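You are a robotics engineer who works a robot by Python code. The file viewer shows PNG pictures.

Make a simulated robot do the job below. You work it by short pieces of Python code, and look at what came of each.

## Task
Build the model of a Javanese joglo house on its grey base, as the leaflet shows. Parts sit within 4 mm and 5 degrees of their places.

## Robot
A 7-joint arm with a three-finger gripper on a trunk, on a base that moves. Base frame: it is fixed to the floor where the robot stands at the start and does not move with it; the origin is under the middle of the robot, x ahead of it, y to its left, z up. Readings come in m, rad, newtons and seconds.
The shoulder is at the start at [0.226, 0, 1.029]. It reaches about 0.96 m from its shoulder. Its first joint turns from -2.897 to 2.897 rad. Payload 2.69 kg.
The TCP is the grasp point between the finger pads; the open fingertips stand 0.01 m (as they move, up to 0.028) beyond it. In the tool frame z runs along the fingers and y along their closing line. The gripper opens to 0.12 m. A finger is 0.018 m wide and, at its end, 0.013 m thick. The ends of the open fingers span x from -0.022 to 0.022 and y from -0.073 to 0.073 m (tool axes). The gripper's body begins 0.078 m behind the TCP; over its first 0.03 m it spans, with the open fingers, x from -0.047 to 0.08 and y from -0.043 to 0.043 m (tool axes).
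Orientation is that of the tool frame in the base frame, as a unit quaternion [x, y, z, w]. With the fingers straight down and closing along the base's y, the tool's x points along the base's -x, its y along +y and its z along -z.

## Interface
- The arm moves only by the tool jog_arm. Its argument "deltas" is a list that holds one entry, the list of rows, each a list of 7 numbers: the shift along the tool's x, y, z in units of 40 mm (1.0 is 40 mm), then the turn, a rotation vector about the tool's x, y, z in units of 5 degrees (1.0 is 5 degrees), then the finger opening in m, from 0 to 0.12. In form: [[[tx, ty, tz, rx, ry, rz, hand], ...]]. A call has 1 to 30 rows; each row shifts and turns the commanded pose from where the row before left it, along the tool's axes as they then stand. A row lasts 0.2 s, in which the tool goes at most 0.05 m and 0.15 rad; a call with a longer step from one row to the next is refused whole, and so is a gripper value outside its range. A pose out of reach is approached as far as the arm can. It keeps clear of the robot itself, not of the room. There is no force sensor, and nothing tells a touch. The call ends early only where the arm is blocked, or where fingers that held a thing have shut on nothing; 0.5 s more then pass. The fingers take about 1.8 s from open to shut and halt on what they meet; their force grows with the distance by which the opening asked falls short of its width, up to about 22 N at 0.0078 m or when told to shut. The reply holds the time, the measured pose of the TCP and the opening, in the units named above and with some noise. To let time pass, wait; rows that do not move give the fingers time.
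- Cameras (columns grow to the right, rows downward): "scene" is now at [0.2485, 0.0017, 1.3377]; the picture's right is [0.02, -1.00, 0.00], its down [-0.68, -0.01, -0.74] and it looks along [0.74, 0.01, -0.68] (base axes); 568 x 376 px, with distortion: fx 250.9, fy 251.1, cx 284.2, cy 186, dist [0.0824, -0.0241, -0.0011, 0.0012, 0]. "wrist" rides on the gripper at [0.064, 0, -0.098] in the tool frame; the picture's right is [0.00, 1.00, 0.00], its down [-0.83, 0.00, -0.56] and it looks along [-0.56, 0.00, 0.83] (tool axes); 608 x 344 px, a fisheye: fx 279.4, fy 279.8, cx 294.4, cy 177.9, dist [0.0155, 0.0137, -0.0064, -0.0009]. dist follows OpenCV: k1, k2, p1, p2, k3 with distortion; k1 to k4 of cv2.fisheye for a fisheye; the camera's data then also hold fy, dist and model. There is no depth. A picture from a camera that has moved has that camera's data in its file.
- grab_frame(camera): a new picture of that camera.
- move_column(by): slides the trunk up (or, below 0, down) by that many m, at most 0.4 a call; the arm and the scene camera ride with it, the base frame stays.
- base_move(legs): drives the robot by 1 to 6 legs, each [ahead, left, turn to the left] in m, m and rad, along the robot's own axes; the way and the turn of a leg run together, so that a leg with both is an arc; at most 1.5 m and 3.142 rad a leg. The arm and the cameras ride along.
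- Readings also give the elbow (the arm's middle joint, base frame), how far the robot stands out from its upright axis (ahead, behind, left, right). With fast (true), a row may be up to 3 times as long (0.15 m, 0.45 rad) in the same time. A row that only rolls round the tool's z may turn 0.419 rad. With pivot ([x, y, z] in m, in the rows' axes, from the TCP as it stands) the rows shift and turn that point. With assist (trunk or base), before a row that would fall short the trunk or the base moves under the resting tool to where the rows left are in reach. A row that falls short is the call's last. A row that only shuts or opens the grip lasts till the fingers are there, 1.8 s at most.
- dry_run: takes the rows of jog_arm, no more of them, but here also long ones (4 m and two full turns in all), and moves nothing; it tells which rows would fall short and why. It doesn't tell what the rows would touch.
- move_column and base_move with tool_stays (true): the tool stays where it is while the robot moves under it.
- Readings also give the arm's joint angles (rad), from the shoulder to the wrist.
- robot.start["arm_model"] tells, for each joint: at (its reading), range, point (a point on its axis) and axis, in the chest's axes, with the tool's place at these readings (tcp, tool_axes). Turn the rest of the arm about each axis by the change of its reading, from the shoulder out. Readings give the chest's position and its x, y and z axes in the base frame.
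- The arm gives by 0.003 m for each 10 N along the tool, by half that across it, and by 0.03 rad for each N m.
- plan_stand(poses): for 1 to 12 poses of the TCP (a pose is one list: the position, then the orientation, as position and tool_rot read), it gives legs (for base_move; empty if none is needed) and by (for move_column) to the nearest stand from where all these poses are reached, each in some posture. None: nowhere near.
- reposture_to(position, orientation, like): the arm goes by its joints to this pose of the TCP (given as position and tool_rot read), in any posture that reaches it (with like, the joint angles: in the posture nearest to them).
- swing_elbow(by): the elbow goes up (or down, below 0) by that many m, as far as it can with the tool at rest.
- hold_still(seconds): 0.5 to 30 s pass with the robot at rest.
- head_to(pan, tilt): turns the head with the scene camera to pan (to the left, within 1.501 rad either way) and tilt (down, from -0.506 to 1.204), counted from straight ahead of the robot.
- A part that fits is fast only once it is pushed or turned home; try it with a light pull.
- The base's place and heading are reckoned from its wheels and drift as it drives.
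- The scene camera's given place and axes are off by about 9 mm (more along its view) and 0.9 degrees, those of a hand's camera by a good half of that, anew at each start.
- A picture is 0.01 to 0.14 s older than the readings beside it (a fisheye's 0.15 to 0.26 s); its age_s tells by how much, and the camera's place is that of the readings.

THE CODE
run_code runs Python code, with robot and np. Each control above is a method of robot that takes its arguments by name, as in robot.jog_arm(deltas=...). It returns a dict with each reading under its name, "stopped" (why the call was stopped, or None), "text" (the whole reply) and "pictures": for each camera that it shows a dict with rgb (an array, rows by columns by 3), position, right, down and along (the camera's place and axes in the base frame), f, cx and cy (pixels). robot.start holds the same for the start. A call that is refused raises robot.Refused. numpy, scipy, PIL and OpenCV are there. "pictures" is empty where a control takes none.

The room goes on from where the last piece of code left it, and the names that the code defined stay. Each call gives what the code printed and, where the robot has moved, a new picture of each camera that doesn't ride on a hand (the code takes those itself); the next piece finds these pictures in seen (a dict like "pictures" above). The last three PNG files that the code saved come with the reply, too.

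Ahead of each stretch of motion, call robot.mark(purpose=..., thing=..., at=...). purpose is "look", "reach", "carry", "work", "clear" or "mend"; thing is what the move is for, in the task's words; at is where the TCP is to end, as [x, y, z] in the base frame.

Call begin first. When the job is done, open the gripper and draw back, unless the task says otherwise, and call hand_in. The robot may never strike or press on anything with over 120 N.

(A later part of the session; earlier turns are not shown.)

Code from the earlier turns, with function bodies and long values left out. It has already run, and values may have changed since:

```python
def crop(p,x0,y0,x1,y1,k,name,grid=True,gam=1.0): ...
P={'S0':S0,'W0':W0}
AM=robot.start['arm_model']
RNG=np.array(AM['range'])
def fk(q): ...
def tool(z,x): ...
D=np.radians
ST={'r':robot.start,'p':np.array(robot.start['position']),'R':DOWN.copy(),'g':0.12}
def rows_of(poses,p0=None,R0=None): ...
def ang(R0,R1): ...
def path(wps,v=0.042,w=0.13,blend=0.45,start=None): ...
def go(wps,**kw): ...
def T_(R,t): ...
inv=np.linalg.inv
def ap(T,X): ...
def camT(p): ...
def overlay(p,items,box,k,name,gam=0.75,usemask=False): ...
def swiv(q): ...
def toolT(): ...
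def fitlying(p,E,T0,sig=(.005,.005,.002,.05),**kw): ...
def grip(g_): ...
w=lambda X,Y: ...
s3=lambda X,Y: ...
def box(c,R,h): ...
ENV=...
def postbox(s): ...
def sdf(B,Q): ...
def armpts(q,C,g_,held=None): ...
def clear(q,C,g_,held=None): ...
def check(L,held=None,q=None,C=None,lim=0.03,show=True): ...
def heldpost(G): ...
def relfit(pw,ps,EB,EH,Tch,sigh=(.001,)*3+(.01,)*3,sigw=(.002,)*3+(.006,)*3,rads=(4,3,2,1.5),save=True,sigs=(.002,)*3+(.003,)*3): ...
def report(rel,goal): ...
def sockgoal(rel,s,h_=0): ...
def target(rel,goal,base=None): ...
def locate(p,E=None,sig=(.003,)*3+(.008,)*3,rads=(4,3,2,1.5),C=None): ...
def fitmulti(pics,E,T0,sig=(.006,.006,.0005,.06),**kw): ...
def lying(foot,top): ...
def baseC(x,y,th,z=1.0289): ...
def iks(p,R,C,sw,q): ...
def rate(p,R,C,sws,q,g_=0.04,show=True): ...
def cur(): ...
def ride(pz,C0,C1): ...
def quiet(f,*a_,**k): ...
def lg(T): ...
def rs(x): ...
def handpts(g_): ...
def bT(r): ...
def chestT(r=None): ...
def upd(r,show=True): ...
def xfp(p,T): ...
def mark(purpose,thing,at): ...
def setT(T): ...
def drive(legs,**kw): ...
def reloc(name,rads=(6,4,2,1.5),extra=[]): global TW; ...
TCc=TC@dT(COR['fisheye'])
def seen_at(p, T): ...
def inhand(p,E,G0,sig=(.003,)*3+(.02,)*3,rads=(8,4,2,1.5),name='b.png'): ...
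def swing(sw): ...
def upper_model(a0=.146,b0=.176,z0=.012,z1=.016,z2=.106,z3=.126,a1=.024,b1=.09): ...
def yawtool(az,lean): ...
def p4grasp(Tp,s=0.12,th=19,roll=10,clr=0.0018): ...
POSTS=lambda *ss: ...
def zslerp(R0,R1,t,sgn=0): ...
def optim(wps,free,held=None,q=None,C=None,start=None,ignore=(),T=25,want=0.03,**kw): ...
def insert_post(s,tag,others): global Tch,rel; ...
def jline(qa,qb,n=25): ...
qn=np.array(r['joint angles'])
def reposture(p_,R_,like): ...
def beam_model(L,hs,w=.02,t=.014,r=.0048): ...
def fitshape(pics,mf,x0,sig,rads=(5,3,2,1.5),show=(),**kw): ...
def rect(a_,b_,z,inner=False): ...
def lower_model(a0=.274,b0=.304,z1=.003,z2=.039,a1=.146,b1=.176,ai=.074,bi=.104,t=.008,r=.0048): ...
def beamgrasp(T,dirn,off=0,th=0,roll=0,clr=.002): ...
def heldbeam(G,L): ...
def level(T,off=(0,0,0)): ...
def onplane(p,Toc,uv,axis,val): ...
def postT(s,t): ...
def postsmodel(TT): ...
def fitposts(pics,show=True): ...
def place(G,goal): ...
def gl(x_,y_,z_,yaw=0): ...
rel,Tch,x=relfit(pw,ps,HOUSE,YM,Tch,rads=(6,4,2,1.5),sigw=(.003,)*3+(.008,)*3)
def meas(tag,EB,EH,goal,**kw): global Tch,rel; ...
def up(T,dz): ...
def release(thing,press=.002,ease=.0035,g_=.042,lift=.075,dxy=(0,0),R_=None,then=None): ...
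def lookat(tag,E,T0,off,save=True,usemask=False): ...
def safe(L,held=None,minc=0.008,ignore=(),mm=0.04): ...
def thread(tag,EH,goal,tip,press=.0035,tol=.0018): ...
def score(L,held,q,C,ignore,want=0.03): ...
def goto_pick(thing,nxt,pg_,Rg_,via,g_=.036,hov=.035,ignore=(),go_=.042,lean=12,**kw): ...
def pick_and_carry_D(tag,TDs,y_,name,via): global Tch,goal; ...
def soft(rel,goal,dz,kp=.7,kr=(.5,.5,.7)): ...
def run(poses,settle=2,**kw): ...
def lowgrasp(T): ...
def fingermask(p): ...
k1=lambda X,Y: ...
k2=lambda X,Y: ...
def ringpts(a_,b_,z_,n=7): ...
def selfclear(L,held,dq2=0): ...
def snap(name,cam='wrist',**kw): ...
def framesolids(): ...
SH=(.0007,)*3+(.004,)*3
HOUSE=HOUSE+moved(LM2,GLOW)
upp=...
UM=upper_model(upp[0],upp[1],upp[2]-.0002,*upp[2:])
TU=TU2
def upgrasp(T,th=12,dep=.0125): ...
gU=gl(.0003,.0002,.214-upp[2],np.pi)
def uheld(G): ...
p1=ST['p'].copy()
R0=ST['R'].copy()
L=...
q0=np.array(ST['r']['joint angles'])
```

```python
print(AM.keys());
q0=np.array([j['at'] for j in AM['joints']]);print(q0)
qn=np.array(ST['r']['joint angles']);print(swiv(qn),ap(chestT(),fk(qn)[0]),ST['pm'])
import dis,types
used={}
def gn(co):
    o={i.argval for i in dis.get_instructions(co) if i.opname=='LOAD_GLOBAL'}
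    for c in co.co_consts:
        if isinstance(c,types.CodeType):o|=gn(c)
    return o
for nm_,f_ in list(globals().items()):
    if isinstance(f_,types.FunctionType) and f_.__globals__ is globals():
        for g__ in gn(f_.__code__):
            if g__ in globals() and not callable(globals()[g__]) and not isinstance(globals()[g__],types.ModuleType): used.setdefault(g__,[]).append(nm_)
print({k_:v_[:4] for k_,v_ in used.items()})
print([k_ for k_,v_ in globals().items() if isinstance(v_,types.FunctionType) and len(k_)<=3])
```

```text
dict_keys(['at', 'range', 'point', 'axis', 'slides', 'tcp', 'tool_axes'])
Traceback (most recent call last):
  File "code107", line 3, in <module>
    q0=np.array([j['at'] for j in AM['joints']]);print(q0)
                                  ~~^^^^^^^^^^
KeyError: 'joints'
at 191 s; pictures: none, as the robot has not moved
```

```python
q0=np.array(AM['at'],float);print(q0)
qn=np.array(ST['r']['joint angles']);print(swiv(qn),ap(chestT(),fk(qn)[0]),ST['pm'])
import dis,types
used={}
def gn(co):
    o={i.argval for i in dis.get_instructions(co) if i.opname=='LOAD_GLOBAL'}
    for c in co.co_consts:
        if isinstance(c,types.CodeType):o|=gn(c)
    return o
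for nm_,f_ in list(globals().items()):
    if isinstance(f_,types.FunctionType) and f_.__globals__ is globals():
        for g__ in gn(f_.__code__):
            if g__ in globals() and not callable(globals()[g__]) and not isinstance(globals()[g__],types.ModuleType): used.setdefault(g__,[]).append(nm_)
print({k_:v_[:4] for k_,v_ in used.items()})
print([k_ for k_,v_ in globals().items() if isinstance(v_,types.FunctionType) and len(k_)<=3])
```

```text
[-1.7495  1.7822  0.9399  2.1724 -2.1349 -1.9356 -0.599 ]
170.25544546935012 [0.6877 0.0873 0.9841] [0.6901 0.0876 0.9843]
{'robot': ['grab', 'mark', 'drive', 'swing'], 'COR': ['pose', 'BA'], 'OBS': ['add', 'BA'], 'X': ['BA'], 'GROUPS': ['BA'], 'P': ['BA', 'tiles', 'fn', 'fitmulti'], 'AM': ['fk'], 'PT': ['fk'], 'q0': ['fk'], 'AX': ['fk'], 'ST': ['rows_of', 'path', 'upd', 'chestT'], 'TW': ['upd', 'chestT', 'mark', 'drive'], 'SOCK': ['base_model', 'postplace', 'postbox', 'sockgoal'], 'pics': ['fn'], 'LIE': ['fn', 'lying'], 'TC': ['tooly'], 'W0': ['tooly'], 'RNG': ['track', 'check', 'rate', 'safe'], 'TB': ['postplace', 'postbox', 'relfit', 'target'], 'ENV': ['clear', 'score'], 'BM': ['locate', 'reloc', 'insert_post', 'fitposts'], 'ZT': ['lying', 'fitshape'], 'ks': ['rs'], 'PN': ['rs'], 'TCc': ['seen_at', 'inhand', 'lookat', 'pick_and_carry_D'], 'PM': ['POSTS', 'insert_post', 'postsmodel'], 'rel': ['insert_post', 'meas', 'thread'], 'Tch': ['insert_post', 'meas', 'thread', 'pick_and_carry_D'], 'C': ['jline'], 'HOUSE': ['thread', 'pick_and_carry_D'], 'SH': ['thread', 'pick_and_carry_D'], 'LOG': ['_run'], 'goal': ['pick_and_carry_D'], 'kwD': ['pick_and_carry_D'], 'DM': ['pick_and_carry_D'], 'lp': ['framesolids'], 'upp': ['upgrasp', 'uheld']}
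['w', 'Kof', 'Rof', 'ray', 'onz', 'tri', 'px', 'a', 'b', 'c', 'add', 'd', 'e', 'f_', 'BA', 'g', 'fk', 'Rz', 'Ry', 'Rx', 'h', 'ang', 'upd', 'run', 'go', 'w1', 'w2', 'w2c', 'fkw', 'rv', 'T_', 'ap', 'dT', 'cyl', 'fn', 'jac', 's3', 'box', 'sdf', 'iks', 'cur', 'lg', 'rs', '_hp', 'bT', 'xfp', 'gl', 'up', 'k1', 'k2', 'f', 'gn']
at 191 s; pictures: none, as the robot has not moved
```

```python
for th in(0,6,12):
    pg_,Rg_=upgrasp(TU,th,.015);G_=inv(T_(Rg_,pg_))@TU;pp_,Rp_=place(G_,gU);print('==== th',th)
    L=path([(p1+[0,0,.09],R0,.042),([.665,.28,1.06],zslerp(R0,Rg_,.7),.05),(pg_+[0,0,.1],Rg_,.05),(pg_+[0,0,.045],Rg_,.05)])
    q=check(L[2:],lim=.05);q=check(path([(pg_,Rg_,.05)],start=L[-1]),q=q,lim=.06);rate(pg_,Rg_,chestT(),(150,160,170,180),q)
    H=uheld(G_);L2=path([(pg_+[0,0,.12],Rg_,0.026),([pg_[0],pg_[1]-.02,pp_[2]+.04],zslerp(Rg_,Rp_,.15),.026),(pp_+[0,.04,.045],Rp_,.026),(pp_+[0,0,.025],Rp_,.026)],start=(pg_,Rg_,.026))
    q=check(L2,H,q=q,lim=.03);q=check(path([(pp_,Rp_,.026)],start=L2[-1]),None,q=q);rate(pp_,Rp_,chestT(),(160,170,180),q);rate(pp_+[0,0,.04],Rp_,chestT(),(160,170,180),q)
    print(robot.dry_run(deltas=[rows_of(L[::2]+[(pg_,Rg_,.05)]+L2[1::2]+[(pp_,Rp_,.026)])])['text'])
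```

```text
==== th 0
rows 15 ikerr 0.0001 q [-0.47  2.04 -1.79  1.16  2.09 -1.58  1.51] swiv 155 margin [2.38 0.   0.78 0.76 0.68 0.23 1.49] maxdq 0.14 
    {'NL/fing': (49, 3), 'lo2/fing': (48, 0), 'lo3/fing': (39, 0), 'up4/fing': (25, 14), 'up3/fing': (47, 14)}
rows 3 ikerr 0.0001 q [-0.45  2.   -1.82  1.22  2.05 -1.5   1.54] swiv 155 margin [2.4  0.13 0.75 1.14 0.78 0.45 1.47] maxdq 0.04 
    {'up2/fing': (32, 2), 'up3/fing': (2, 2), 'up4/fing': (6, 2), 'up1/fing': (57, 2)}
   sw 150 [-0.47  2.04 -1.89  1.22  2.12 -1.46  1.51] margin 0.12 j2 None 80
   sw 160 [-0.44  1.94 -1.74  1.22  1.98 -1.55  1.56] margin 0.22 j2 None 80
   sw 170 [-0.43  1.84 -1.59  1.22  1.83 -1.64  1.59] margin 0.32 j2 ('NR', 'elbow') 50
   sw 180 [-0.43  1.74 -1.45  1.22  1.69 -1.74  1.61] margin 0.26 j6 ('NR', 'elbow') 20
rows 19 ikerr 0.0017 q [ 0.35  2.08 -1.05  1.6   2.15 -2.   -0.13] swiv 176 margin [2.29 0.   0.76 0.78 0.71 0.   1.47] maxdq 0.14 
    {'table/held': (13, 0), 'up0/held': (-21, 0), 'up1/held': (-15, 1), 'up2/held': (-6, 0), 'up3/fing': (17, 0), 'up3/held': (-5, 2), 'up4/fing': (-6, 0), 'up4/held': (7, 3), 'lo2/held': (21, 18), 'lo3/held': (13, 18), 'NL/held': (13, 18), 'DL/held': (21, 18), 'FL/held': (13, 18), 'FR/held': (13, 18), 'DR/held': (21, 18), 'NR/held': (14, 18)}
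rows 2 ikerr 0.0000 q [ 0.36  2.04 -1.07  1.67  2.14 -1.96 -0.11] swiv 176 margin [2.5  0.1  1.5  0.9  0.72 0.02 2.88] maxdq 0.03 
    {}
   sw 160 [ 0.47  2.24 -1.2   1.67  2.29 -1.79 -0.24] margin -0.07 j2 None 80
   sw 170 [ 0.41  2.12 -1.12  1.67  2.19 -1.9  -0.16] margin 0.05 j2 None 80
   sw 180 [ 0.34  2.   -1.04  1.67  2.1  -2.   -0.08] margin 0.00 j6 None 80
   sw 160 [ 0.44  2.28 -1.18  1.56  2.32 -1.87 -0.28] margin -0.12 j2 None 80
   sw 170 [ 0.38  2.17 -1.1   1.56  2.22 -1.96 -0.19] margin -0.01 j2 None 80
   sw 180 [ 0.31  2.06 -1.01  1.56  2.13 -2.07 -0.11] margin -0.06 j6 None 80
every row is in reach
==== th 6
rows 15 ikerr 0.0001 q [-0.46  2.06 -1.77  1.24  1.99 -1.56  1.58] swiv 154 margin [2.39 0.   0.8  0.76 0.7  0.24 1.42] maxdq 0.14 
    {'NL/fing': (48, 3), 'lo2/fing': (48, 0), 'lo3/fing': (39, 0), 'up4/fing': (27, 14), 'up3/fing': (48, 14)}
rows 3 ikerr 0.0001 q [-0.45  2.01 -1.8   1.3   1.95 -1.49  1.61] swiv 154 margin [2.41 0.12 0.76 1.22 0.88 0.46 1.39] maxdq 0.04 
    {'up2/fing': (33, 2), 'up3/fing': (3, 2), 'up4/fing': (6, 2), 'up1/fing': (58, 2)}
   sw 150 [-0.46  2.06 -1.87  1.3   2.02 -1.45  1.6 ] margin 0.11 j2 None 80
   sw 160 [-0.43  1.95 -1.72  1.3   1.87 -1.55  1.63] margin 0.21 j2 None 80
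   sw 170 [-0.43  1.85 -1.58  1.3   1.73 -1.65  1.66] margin 0.32 j2 ('NR', 'elbow') 53
   sw 180 [-0.43  1.74 -1.44  1.3   1.6  -1.75  1.67] margin 0.25 j6 ('NR', 'elbow') 21
rows 19 ikerr 0.0001 q [ 0.35  1.97 -0.94  1.64  2.1  -2.01 -0.08] swiv -174 margin [2.33 0.   0.78 0.89 0.76 0.   1.4 ] maxdq 0.14 
    {'table/held': (13, 0), 'up0/held': (-21, 0), 'up1/held': (-15, 1), 'up2/held': (-6, 0), 'up3/fing': (18, 0), 'up3/held': (-5, 2), 'up4/fing': (-5, 0), 'up4/held': (7, 3), 'lo2/held': (21, 18), 'lo3/held': (13, 18), 'NL/held': (13, 18), 'DL/held': (21, 18), 'FL/held': (13, 18), 'FR/held': (13, 18), 'DR/held': (21, 18), 'NR/held': (14, 18)}
rows 2 ikerr 0.0000 q [ 0.37  1.93 -0.96  1.71  2.08 -1.97 -0.07] swiv -174 margin [2.49 0.21 1.6  0.86 0.77 0.02 2.93] maxdq 0.03 
    {}
   sw 160 [ 0.56  2.24 -1.17  1.71  2.33 -1.69 -0.28] margin -0.07 j2 None 80
   sw 170 [ 0.49  2.12 -1.1   1.71  2.23 -1.79 -0.19] margin 0.05 j2 None 80
   sw 180 [ 0.42  2.   -1.01  1.71  2.14 -1.9  -0.11] margin 0.11 j6 None 80
   sw 160 [ 0.54  2.28 -1.15  1.6   2.37 -1.77 -0.31] margin -0.12 j2 None 80
   sw 170 [ 0.47  2.17 -1.07  1.6   2.27 -1.86 -0.22] margin -0.01 j2 None 80
   sw 180 [ 0.39  2.06 -0.99  1.6   2.17 -1.96 -0.14] margin 0.05 j6 None 80
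every row is in reach
==== th 12
rows 15 ikerr 0.0001 q [-0.46  2.07 -1.75  1.31  1.89 -1.56  1.65] swiv 154 margin [2.4  0.   0.82 0.75 0.72 0.24 1.35] maxdq 0.15 
    {'NL/fing': (48, 3), 'lo2/fing': (48, 0), 'lo3/fing': (39, 0), 'up4/fing': (27, 14), 'up3/fing': (49, 14)}
rows 3 ikerr 0.0001 q [-0.45  2.02 -1.79  1.37  1.85 -1.49  1.69] swiv 154 margin [2.41 0.1  0.78 1.2  0.98 0.46 1.31] maxdq 0.03 
    {'up2/fing': (34, 2), 'up3/fing': (4, 2), 'up4/fing': (6, 2), 'up1/fing': (59, 2)}
   sw 150 [-0.46  2.07 -1.85  1.37  1.91 -1.45  1.68] margin 0.10 j2 None 80
   sw 160 [-0.44  1.96 -1.7   1.37  1.77 -1.56  1.71] margin 0.21 j2 None 80
   sw 170 [-0.43  1.85 -1.56  1.37  1.64 -1.67  1.72] margin 0.32 j2 ('NR', 'elbow') 53
   sw 180 [-0.44  1.74 -1.43  1.37  1.5  -1.78  1.72] margin 0.23 j6 ('NR', 'elbow') 20
rows 19 ikerr 0.0001 q [ 0.35  1.87 -0.84  1.68  2.05 -2.01 -0.04] swiv -164 margin [2.36 0.   0.79 0.89 0.81 0.   1.32] maxdq 0.14 
    {'table/held': (13, 0), 'up0/held': (-21, 0), 'up1/held': (-15, 1), 'up2/held': (-6, 0), 'up3/fing': (18, 0), 'up3/held': (-6, 2), 'up4/fing': (-4, 0), 'up4/held': (8, 3), 'lo2/held': (21, 18), 'lo3/held': (13, 18), 'NL/held': (13, 18), 'DL/held': (21, 18), 'FL/held': (13, 18), 'FR/held': (13, 18), 'DR/held': (21, 18), 'NR/held': (14, 18)}
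rows 2 ikerr 0.0000 q [ 0.37  1.83 -0.86  1.75  2.03 -1.98 -0.03] swiv -164 margin [2.5  0.32 1.7  0.82 0.82 0.02 2.97] maxdq 0.03 
    {}
   sw 160 [ 0.65  2.23 -1.14  1.75  2.38 -1.59 -0.32] margin -0.07 j2 None 80
   sw 170 [ 0.58  2.11 -1.07  1.75  2.28 -1.68 -0.23] margin 0.05 j2 None 80
   sw 180 [ 0.5   2.   -1.    1.75  2.18 -1.79 -0.14] margin 0.17 j2 None 80
   sw 160 [ 0.63  2.28 -1.12  1.64  2.42 -1.67 -0.34] margin -0.11 j2 None 80
   sw 170 [ 0.56  2.17 -1.04  1.64  2.31 -1.75 -0.25] margin -0.00 j2 None 80
   sw 180 [ 0.48  2.06 -0.97  1.64  2.21 -1.85 -0.17] margin 0.11 j2 None 80
every row is in reach
at 191 s; pictures: scene
```

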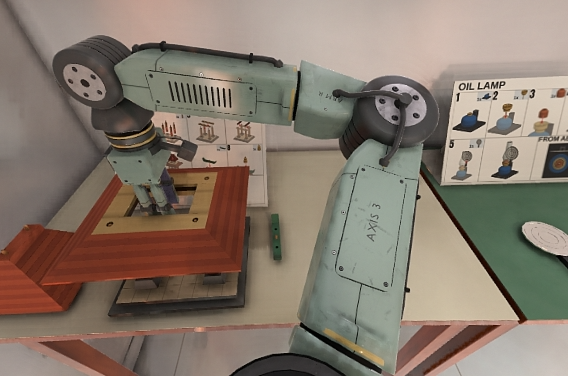

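```python
pgu,Rgu=upgrasp(TU,8,.0145)
L=path([(p1+[0,0,.1],R0,.042),([.66,.29,1.07],zslerp(R0,Rgu,.7),.05),(pgu+[0,0,.11],Rgu,.05),(pgu+[0,0,.05],Rgu,.05)])
safe(L,ignore=('lo0/fing','lo1/fing','lo2/fing','lo3/fing'),mm=-1)
print(np.round([l[0] for l in L[:6]],3))
mark('reach','upper roof',pgu);r_=run(L);qn=np.array(ST['r']['joint angles']);print(swiv(qn));check(path([(pgu,Rgu,.05)]),lim=.08)
pw=snap('W57',save='a.png');overlay(pw,[(UM,inv(camT(pw))@TU)],None,None,'b.png')
```

```text
rows 17 ikerr 0.0001 q [-0.46  2.06 -1.75  1.26  1.95 -1.58  1.6 ] swiv 155 margin [2.39 0.   0.82 0.63 0.7  0.22 1.4 ] maxdq 0.15 
    {'Y2/fing': (11, 0), 'Y1/fing': (11, 0), 'lo0/fing': (8, 0), 'lo1/fing': (-2, 0), 'lo2/fing': (-12, 0), 'lo3/fing': (-6, 0)}
[[0.689 0.087 0.999]
 [0.689 0.087 1.028]
 [0.687 0.098 1.064]
 [0.684 0.122 1.075]
 [0.681 0.145 1.078]
 [0.677 0.168 1.078]]
t 195.0 stopped None pos [0.6475 0.3844 0.9752] err mm [ 0.7  1.4 -0.2] deg [-0.14 -0.15 -0.08] grip 0.0482 
  q [-0.454, 1.946, -1.583, 1.248, 1.789, -1.691, 1.637] sw 166 elbow [0.6341, 0.0268, 1.1575] chest [0.2459, -0.1535, 1.0261]
166.47795946756574
rows 3 ikerr 0.0001 q [-0.43  1.89 -1.62  1.32  1.75 -1.62  1.68] swiv 167 margin [2.42 0.23 0.95 1.24 1.08 0.34 1.33] maxdq 0.04 
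    {'up2/fing': (34, 2), 'up3/fing': (4, 2), 'up4/fing': (6, 2), 'up1/fing': (59, 2), 'NR/elbow': (65, 2), 'DR/elbow': (74, 2), 'lo1/upper': (74, 2), 'lo2/elbow': (74, 2), 'lo2/upper': (70, 2), 'lo3/elbow': (66, 2), 'lo3/upper': (68, 2), 'up4/body': (79, 2), 'NR/upper': (77, 2), 'lo0/upper': (79, 2)}
at 195 s; pictures: scene, a.png, b.png
```

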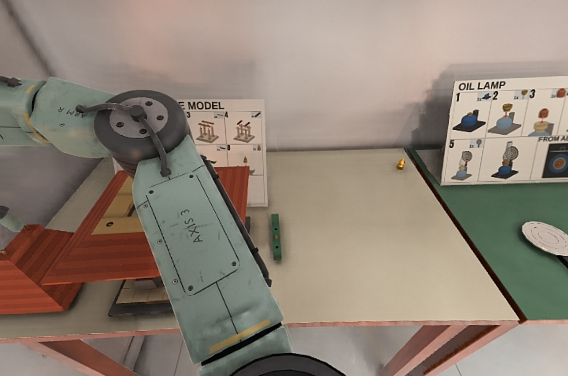

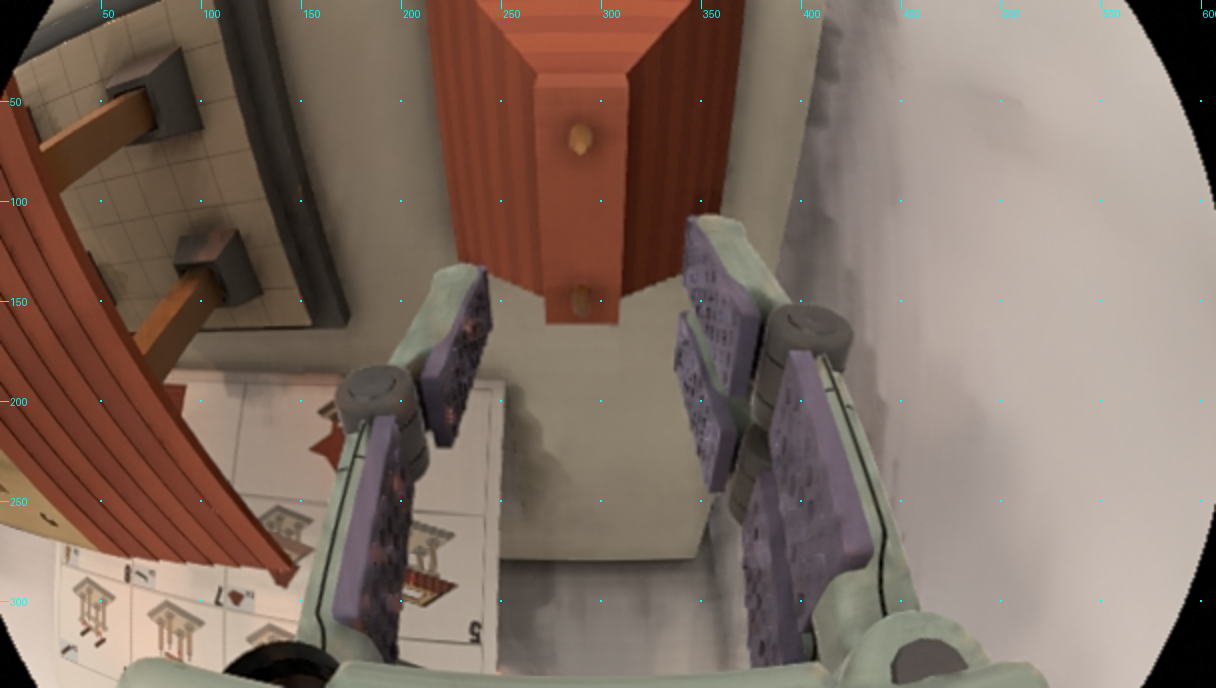

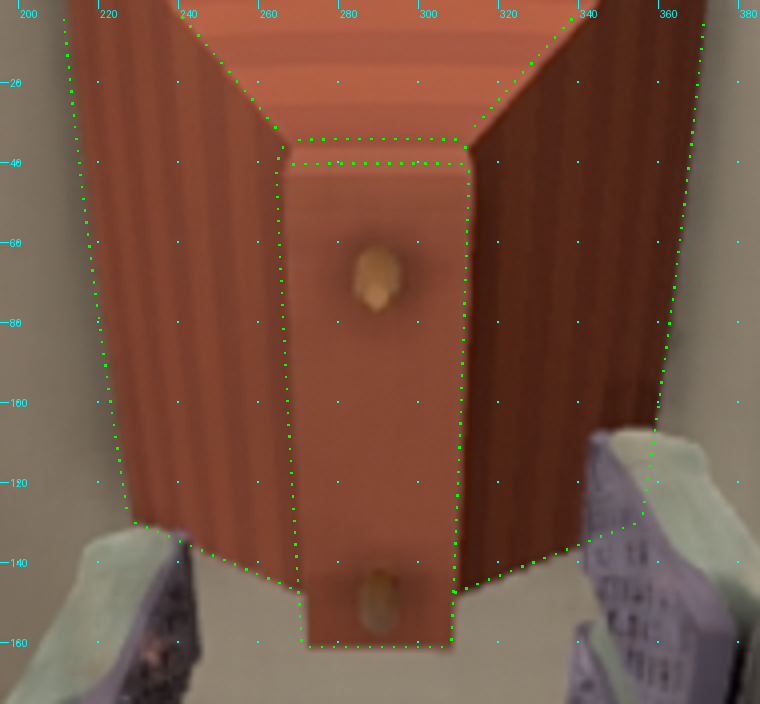

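```python
umf=lambda a0,b0,z1,z2,z3,a1,b1:upper_model(a0,b0,z1-.0002,z1,z2,z3,a1,b1)
TU,upp=fitshape(['W57','W1','S1','S14','W29','W30b','W37','S37'],umf,np.r_[.6502,.3832,1.636,upp],[.003,.003,.02]+[.002]*7,rads=(4,3,2,1.5),show=[(0,'c.png')]);UM=umf(*upp)
Ts=lookat('58',UM,TU,(0,0,.125),save=False,usemask=True)
pgu,Rgu=upgrasp(Ts,8,.0145);print(pgu,pgu-ST['p'],np.degrees(ang(Rgu,ST['R'])))
```

```text
n [250, 281, 165, 217, 174, 126, 161, 191] med px 0.12
[0.651  0.3837 1.6344 0.1487 0.1783 0.0099 0.1124 0.1278 0.0263 0.0844] 
 [0.0008 0.001  0.0015 0.0004 0.0004 0.0009 0.0007 0.0007 0.0001 0.0003]
n [250] med px 0.11
d [ 0.001   0.0003 -0.0008  0.0012] sd [0.0001 0.     0.0002 0.0012]
n [261] med px 0.12
inhand [-0.0001  0.0002  0.      0.0015  0.0007  0.0001] [0.0001 0.0003 0.0002 0.0021 0.0007 0.0013]
seen [0.6503 0.3818 0.7792 0.     0.     1.6384] moved [-0.0008 -0.0018  0.0014  0.      0.      0.004 ]
[0.6469 0.3816 0.9258] [ 0.0001 -0.0013 -0.0496] 0.13880832851130054
at 195 s; pictures: c.png, b.png
```

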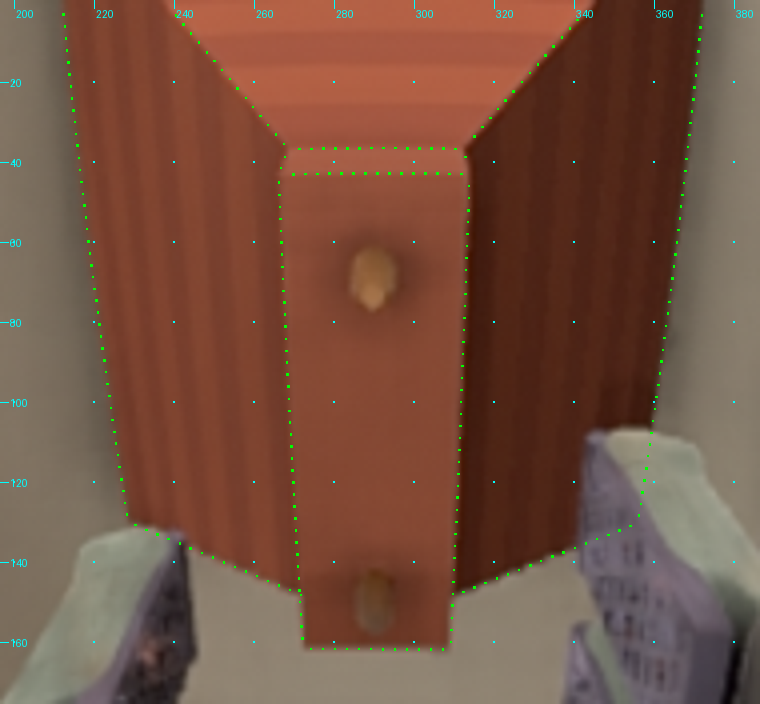

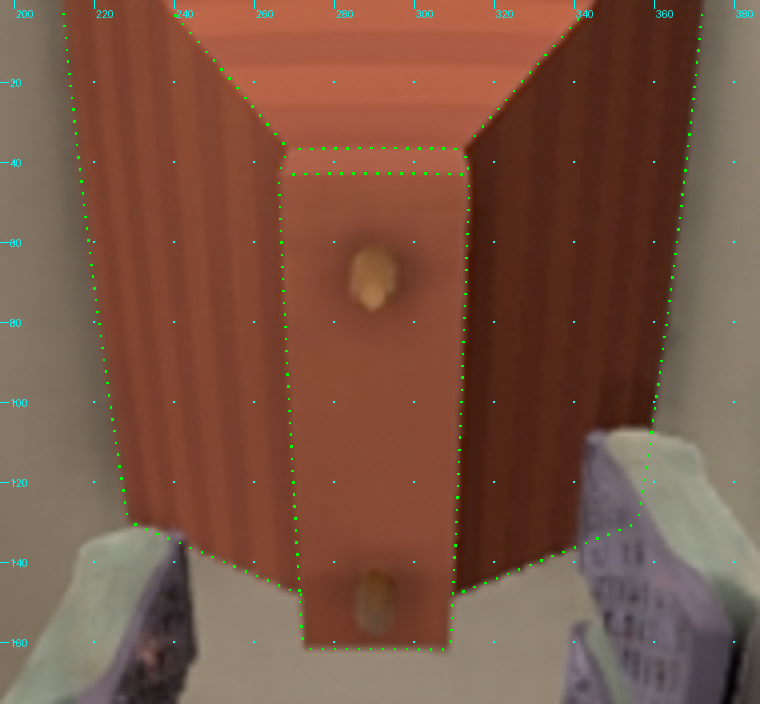

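```python
mark('reach','upper roof',pgu);go([(pgu,Rgu,.046)],v=.025);grip(0.)
pw=snap('W59',save='a.png');G0_=inv(T_(Rgu,pgu))@Ts;Tch=inhand(pw,UM,G0_);GU=TCc@Tch;print(lg(inv(G0_)@GU))
```

```text
t 196.4 stopped None pos [0.6478 0.3834 0.9248] err mm [ 0.9  1.8 -1. ] deg [-0.36 -0.16 -0.23] grip 0.0455 
  q [-0.435, 1.888, -1.623, 1.316, 1.751, -1.623, 1.674] sw 166 elbow [0.6451, 0.0215, 1.1362] chest [0.2459, -0.1535, 1.0259]
t 197.4 stopped None pos [0.6479 0.3833 0.9246] err mm [ 1.   1.7 -1.2] deg [-0.36 -0.16 -0.23] grip 0.0258 
  q [-0.435, 1.888, -1.621, 1.316, 1.751, -1.621, 1.674] sw 166 elbow [0.6451, 0.0215, 1.1362] chest [0.2459, -0.1535, 1.0259]
n [317] med px 0.15
inhand [-0.0002  0.0004  0.      0.0041  0.0012  0.0002] [0.0001 0.0003 0.0001 0.0019 0.0006 0.0009]
[-0.0002  0.0004  0.      0.0041  0.0012  0.0002]
at 197 s; pictures: scene, a.png, b.png
```

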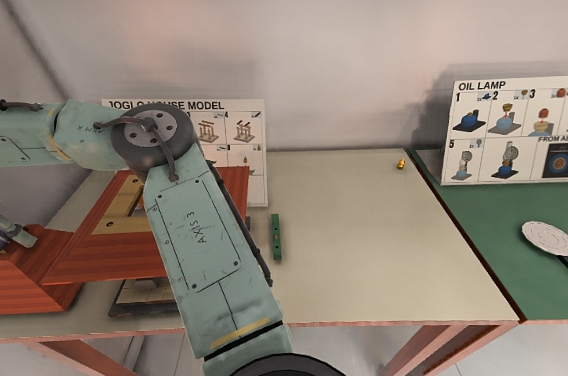

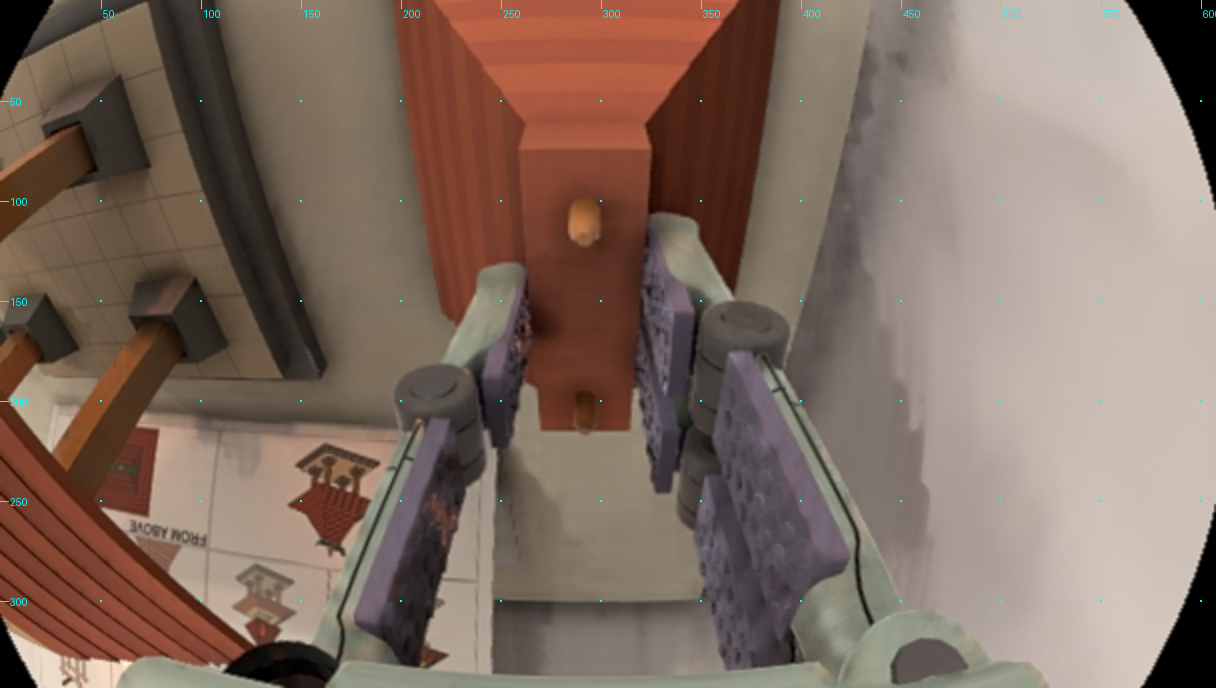

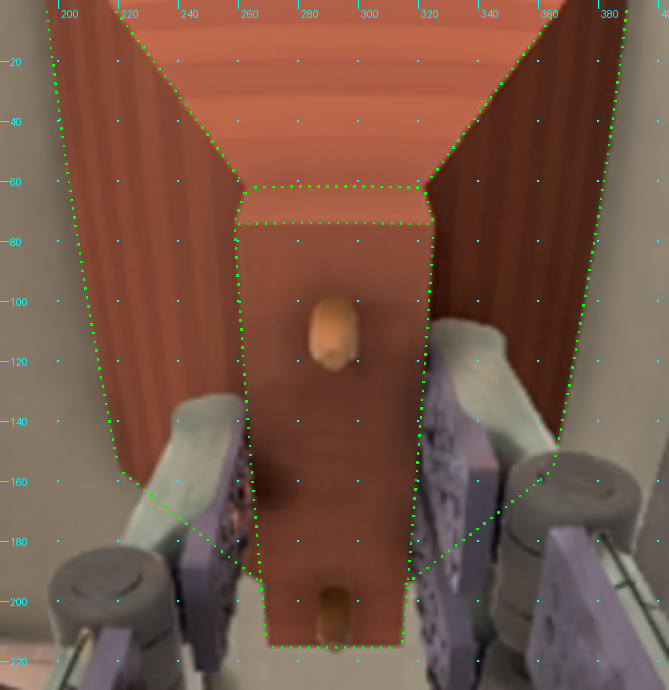

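```python
for k_ in range(5):ENV.pop('up%d'%k_,None)
gU=gl(.0003,.0002,.214-upp[2],np.pi);ppu,Rpu=place(GU,gU)
mark('carry','upper roof',ppu);go([(pgu+[0,0,.022],Rgu,0)],v=.015)
Tg_=Tch.copy();pw=snap('W60',save='a.png');Tch=inhand(pw,UM,GU);print('slip',lg(inv(Tg_)@Tch),'top',ap(inv(Tg_)@Tch,[0,0,.122])-[0,0,.122])
```

```text
t 198.7 stopped None pos [0.6494 0.3833 0.9474] err mm [ 2.5  1.7 -0.4] deg [-0.36 -0.16 -0.23] grip 0.0258 
  q [-0.44, 1.908, -1.597, 1.288, 1.761, -1.658, 1.658] sw 167 elbow [0.6413, 0.0256, 1.1423] chest [0.246, -0.1533, 1.0259]
n [310] med px 0.12
inhand [ 0.     -0.     -0.0001  0.0002 -0.0004 -0.0002] [0.0001 0.0003 0.0001 0.0019 0.0006 0.0009]
slip [ 0.     -0.     -0.0001  0.0002 -0.0004 -0.0002] top [-0.     -0.     -0.0001]
at 199 s; pictures: scene, a.png, b.png
```

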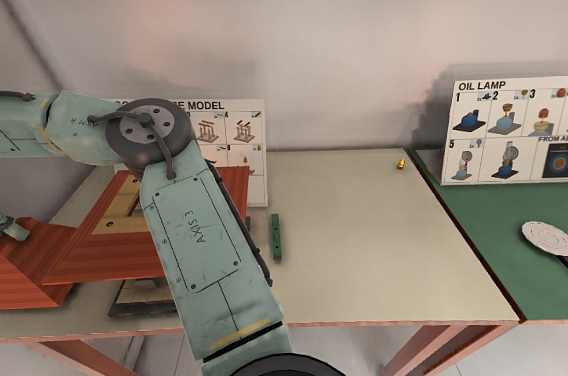

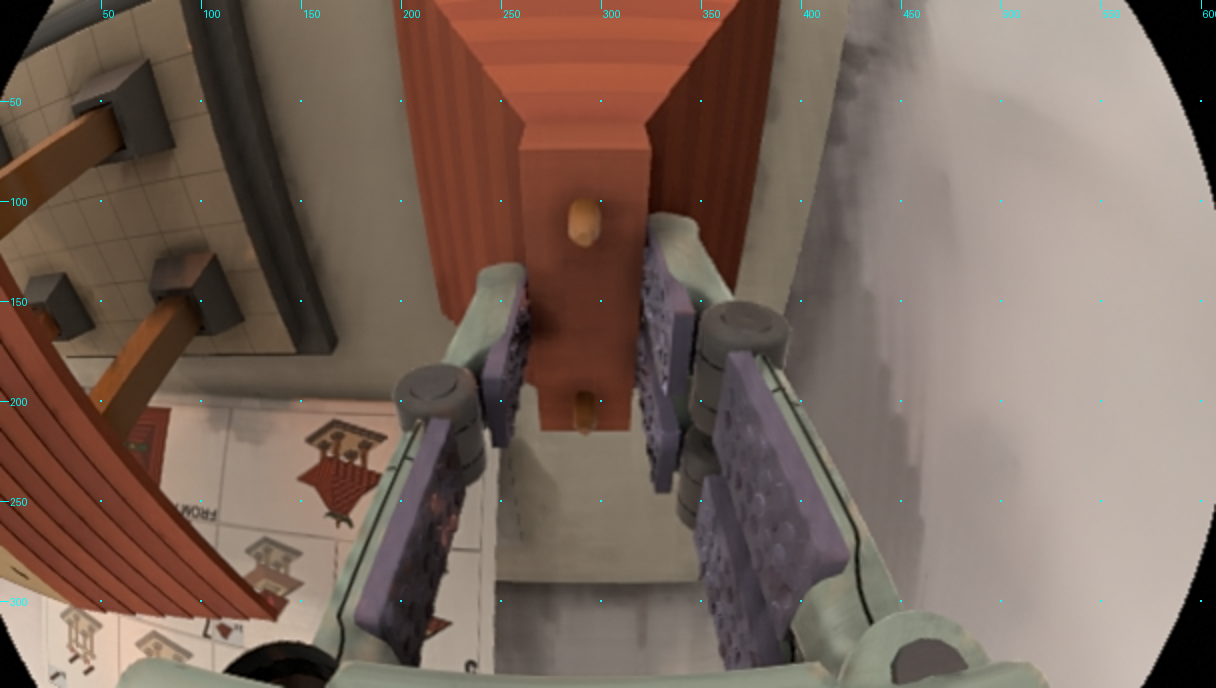

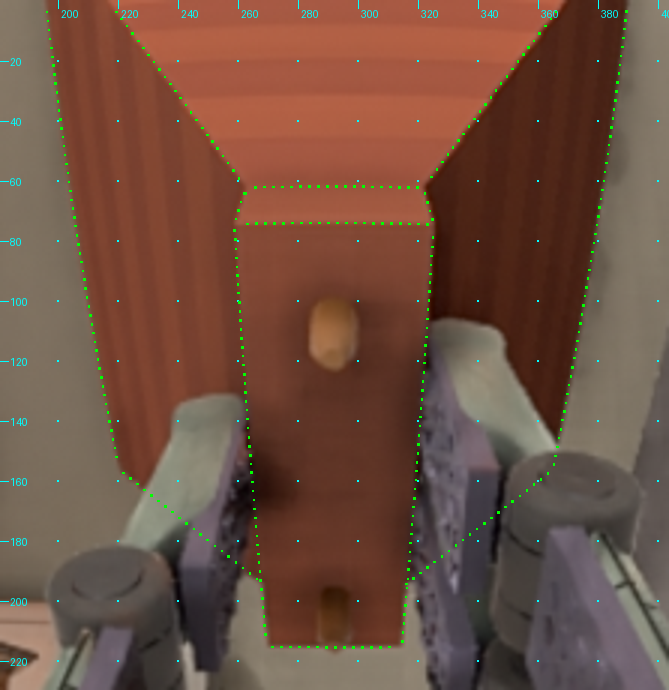

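```python
GU=TCc@Tch;ppu,Rpu=place(GU,gU);HU=uheld(GU)
L=path([(pgu+[0,-.004,.15],Rgu,0),([pgu[0]+.005,pgu[1]-.03,ppu[2]+.042],zslerp(Rgu,Rpu,.15),0),(ppu+[-.003,.045,.042],Rpu,0),(ppu+[0,0,.024],Rpu,0)],v=.034,w=.11)
safe(L,HU,mm=-1,minc=.008);selfclear(L,HU)
mark('carry','upper roof',ppu);run(L);print(SH);Tg_=Tch.copy();meas('61',HOUSE,UM,gU,sigh=SH);print('slip',lg(inv(Tg_)@Tch));crop(P['W61'],0,0,608,344,2,'c.png')
```

```text
rows 22 ikerr 0.0001 q [ 0.35  1.93 -0.9   1.66  2.08 -2.01 -0.06] swiv -170 margin [2.35 0.01 0.98 0.91 0.78 0.   1.35] maxdq 0.12 
    {'lo2/held': (22, 21), 'lo3/held': (13, 21), 'NL/held': (14, 21), 'DL/held': (21, 21), 'FL/held': (13, 21), 'FR/held': (14, 21), 'DR/held': (21, 21), 'NR/held': (14, 21)}
self mm [268 265 260 254 247 236 226 220 217 215 213 211 209 207 204 202 200 201 202 192 186 182]
t 203.6 stopped None pos [0.6906 0.0868 1.1526] err mm [1.3 1.5 0.1] deg [-0.03 -0.14  0.08] grip 0.0258 
  q [0.363, 1.957, -0.918, 1.655, 2.101, -1.984, -0.073] sw -172 elbow [0.66, -0.2435, 1.1808] chest [0.2461, -0.1533, 1.026]
(0.0007, 0.0007, 0.0007, 0.004, 0.004, 0.004)
n [125, 292, 486, 218] med px 0.16
[[ 0.0042 -0.0025 -0.0051 -0.0038 -0.0092 -0.0034]
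 [ 0.      0.     -0.0001  0.0003  0.0002  0.0018]
 [ 0.0009  0.0011 -0.001   0.0007 -0.0005  0.0018]]
offset mm [ 0.22 -0.75 25.59] deg [ 0.24 -0.59 -0.13]
slip [ 0.      0.     -0.0001  0.0003  0.0002  0.0018]
at 204 s; pictures: scene, a.png, b.png, c.png
```

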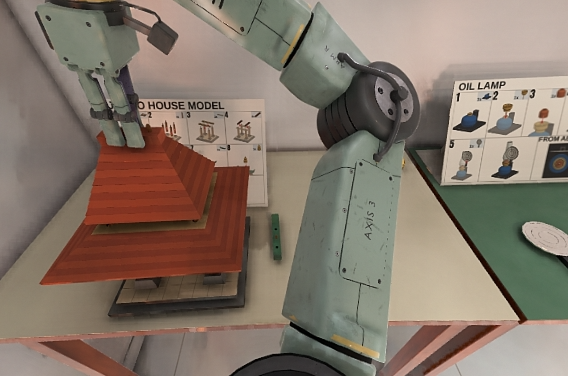

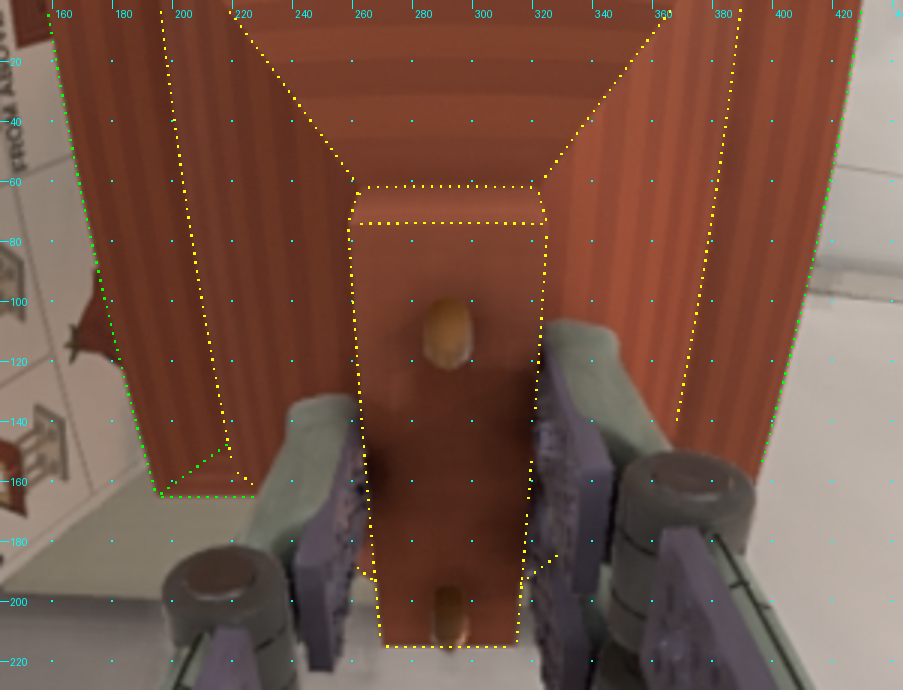

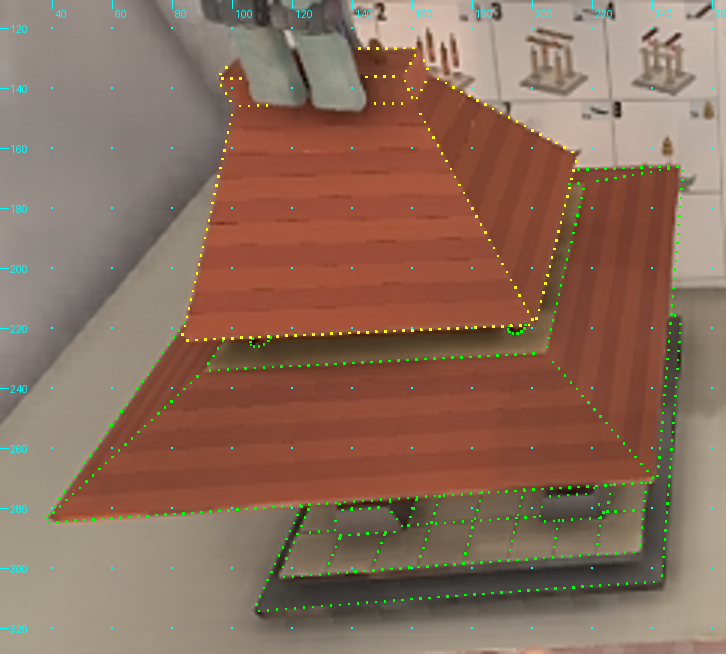

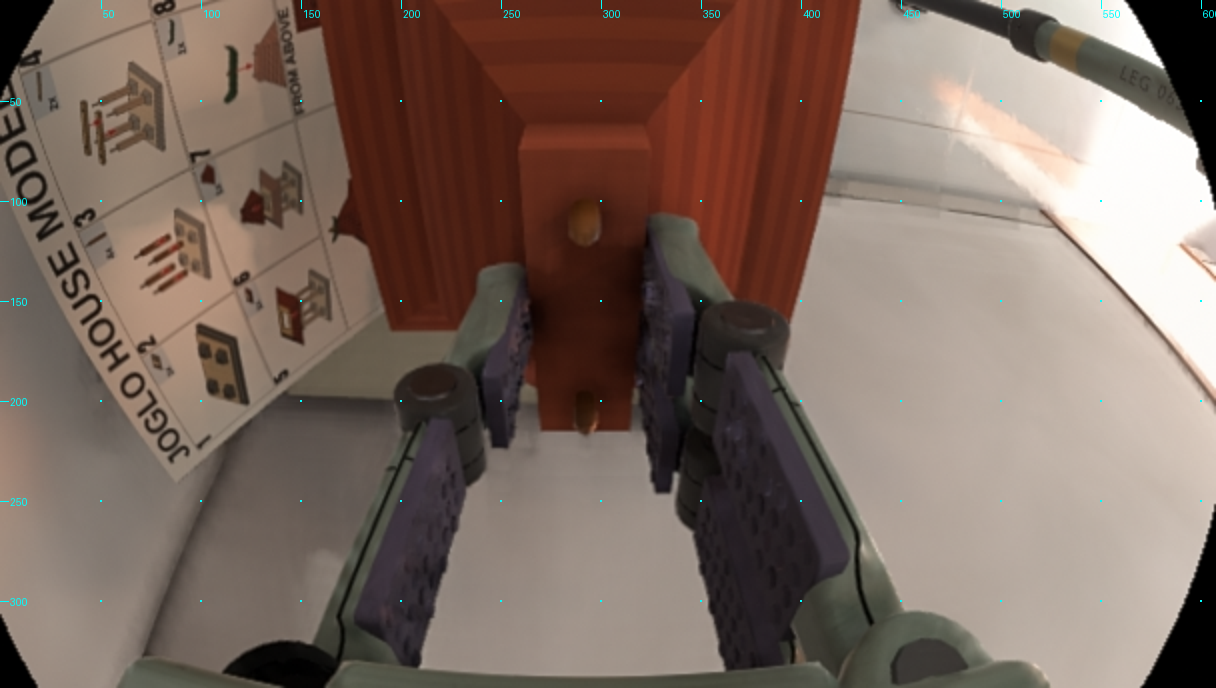

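```python
go([soft(rel,gU,.0135,kp=.8,kr=(.4,.4,.7))],v=.012);meas('62',HOUSE,UM,gU,sigh=SH)
```

```text
t 204.7 stopped None pos [0.6906 0.0897 1.1392] err mm [ 0.9  3.6 -1.2] deg [-0.02  0.05 -0.22] grip 0.0258 
  q [0.384, 1.957, -0.951, 1.677, 2.112, -1.948, -0.08] sw -174 elbow [0.6587, -0.2509, 1.1793] chest [0.2461, -0.1534, 1.0261]
n [132, 290, 465, 217] med px 0.18
[[ 0.0047 -0.0027 -0.0039 -0.0024 -0.0158 -0.0055]
 [-0.0001 -0.0003 -0.0002 -0.0021  0.0003 -0.0003]
 [ 0.001   0.0008 -0.0006  0.0003 -0.0009  0.0015]]
offset mm [ 1.4   0.42 12.77] deg [ 0.21 -0.58 -0.32]
at 205 s; pictures: scene, a.png, b.png
```

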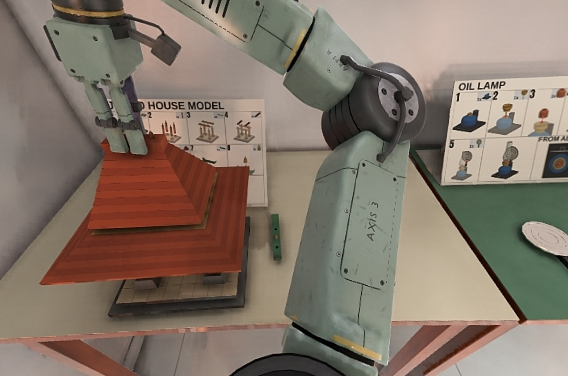

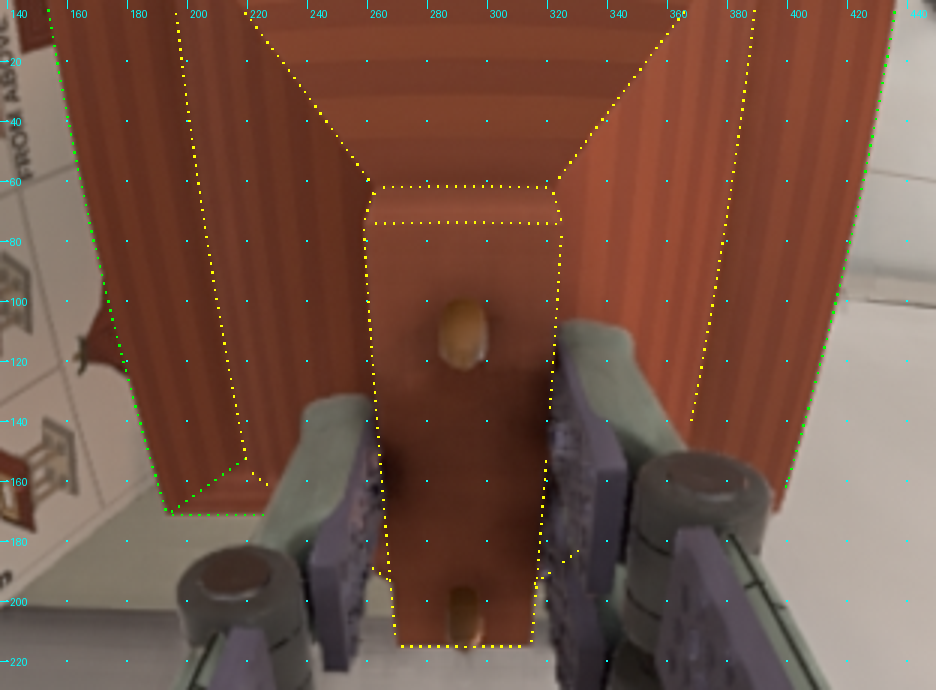

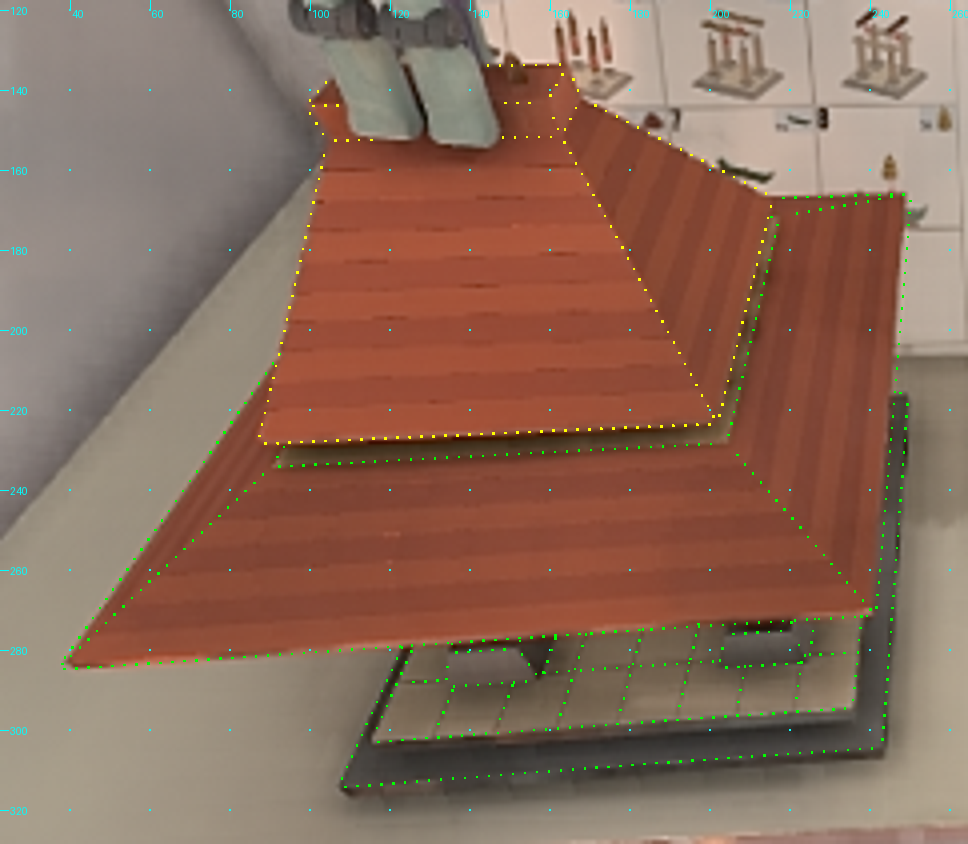

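```python
Tg_=Tch.copy();go([soft(rel,gU,.0105,kp=.6,kr=(.3,.3,.7)),soft(rel,gU,.004,kp=.6,kr=(.3,.3,.7))],v=.008,blend=.2);meas('63',HOUSE,UM,gU,sigh=SH);print('slip',lg(inv(Tg_)@Tch))
```

```text
t 205.8 stopped None pos [0.6895 0.0901 1.1319] err mm [0.2 4.1 0.3] deg [ 0.15 -0.23  0.11] grip 0.0258 
  q [0.387, 1.941, -0.955, 1.703, 2.103, -1.939, -0.082] sw -174 elbow [0.6632, -0.2513, 1.1726] chest [0.2458, -0.1534, 1.0262]
n [177, 290, 482, 205] med px 0.18
[[ 0.0043 -0.0041 -0.0046 -0.0009 -0.0092  0.0017]
 [-0.      0.      0.0001 -0.0001 -0.     -0.0004]
 [ 0.0013  0.0018  0.0008  0.0012 -0.0027  0.0013]]
offset mm [-0.75 -0.56  4.04] deg [ 0.16 -0.18  0.09]
slip [-0.      0.      0.0001 -0.0001 -0.     -0.0004]
at 206 s; pictures: scene, a.png, b.png
```

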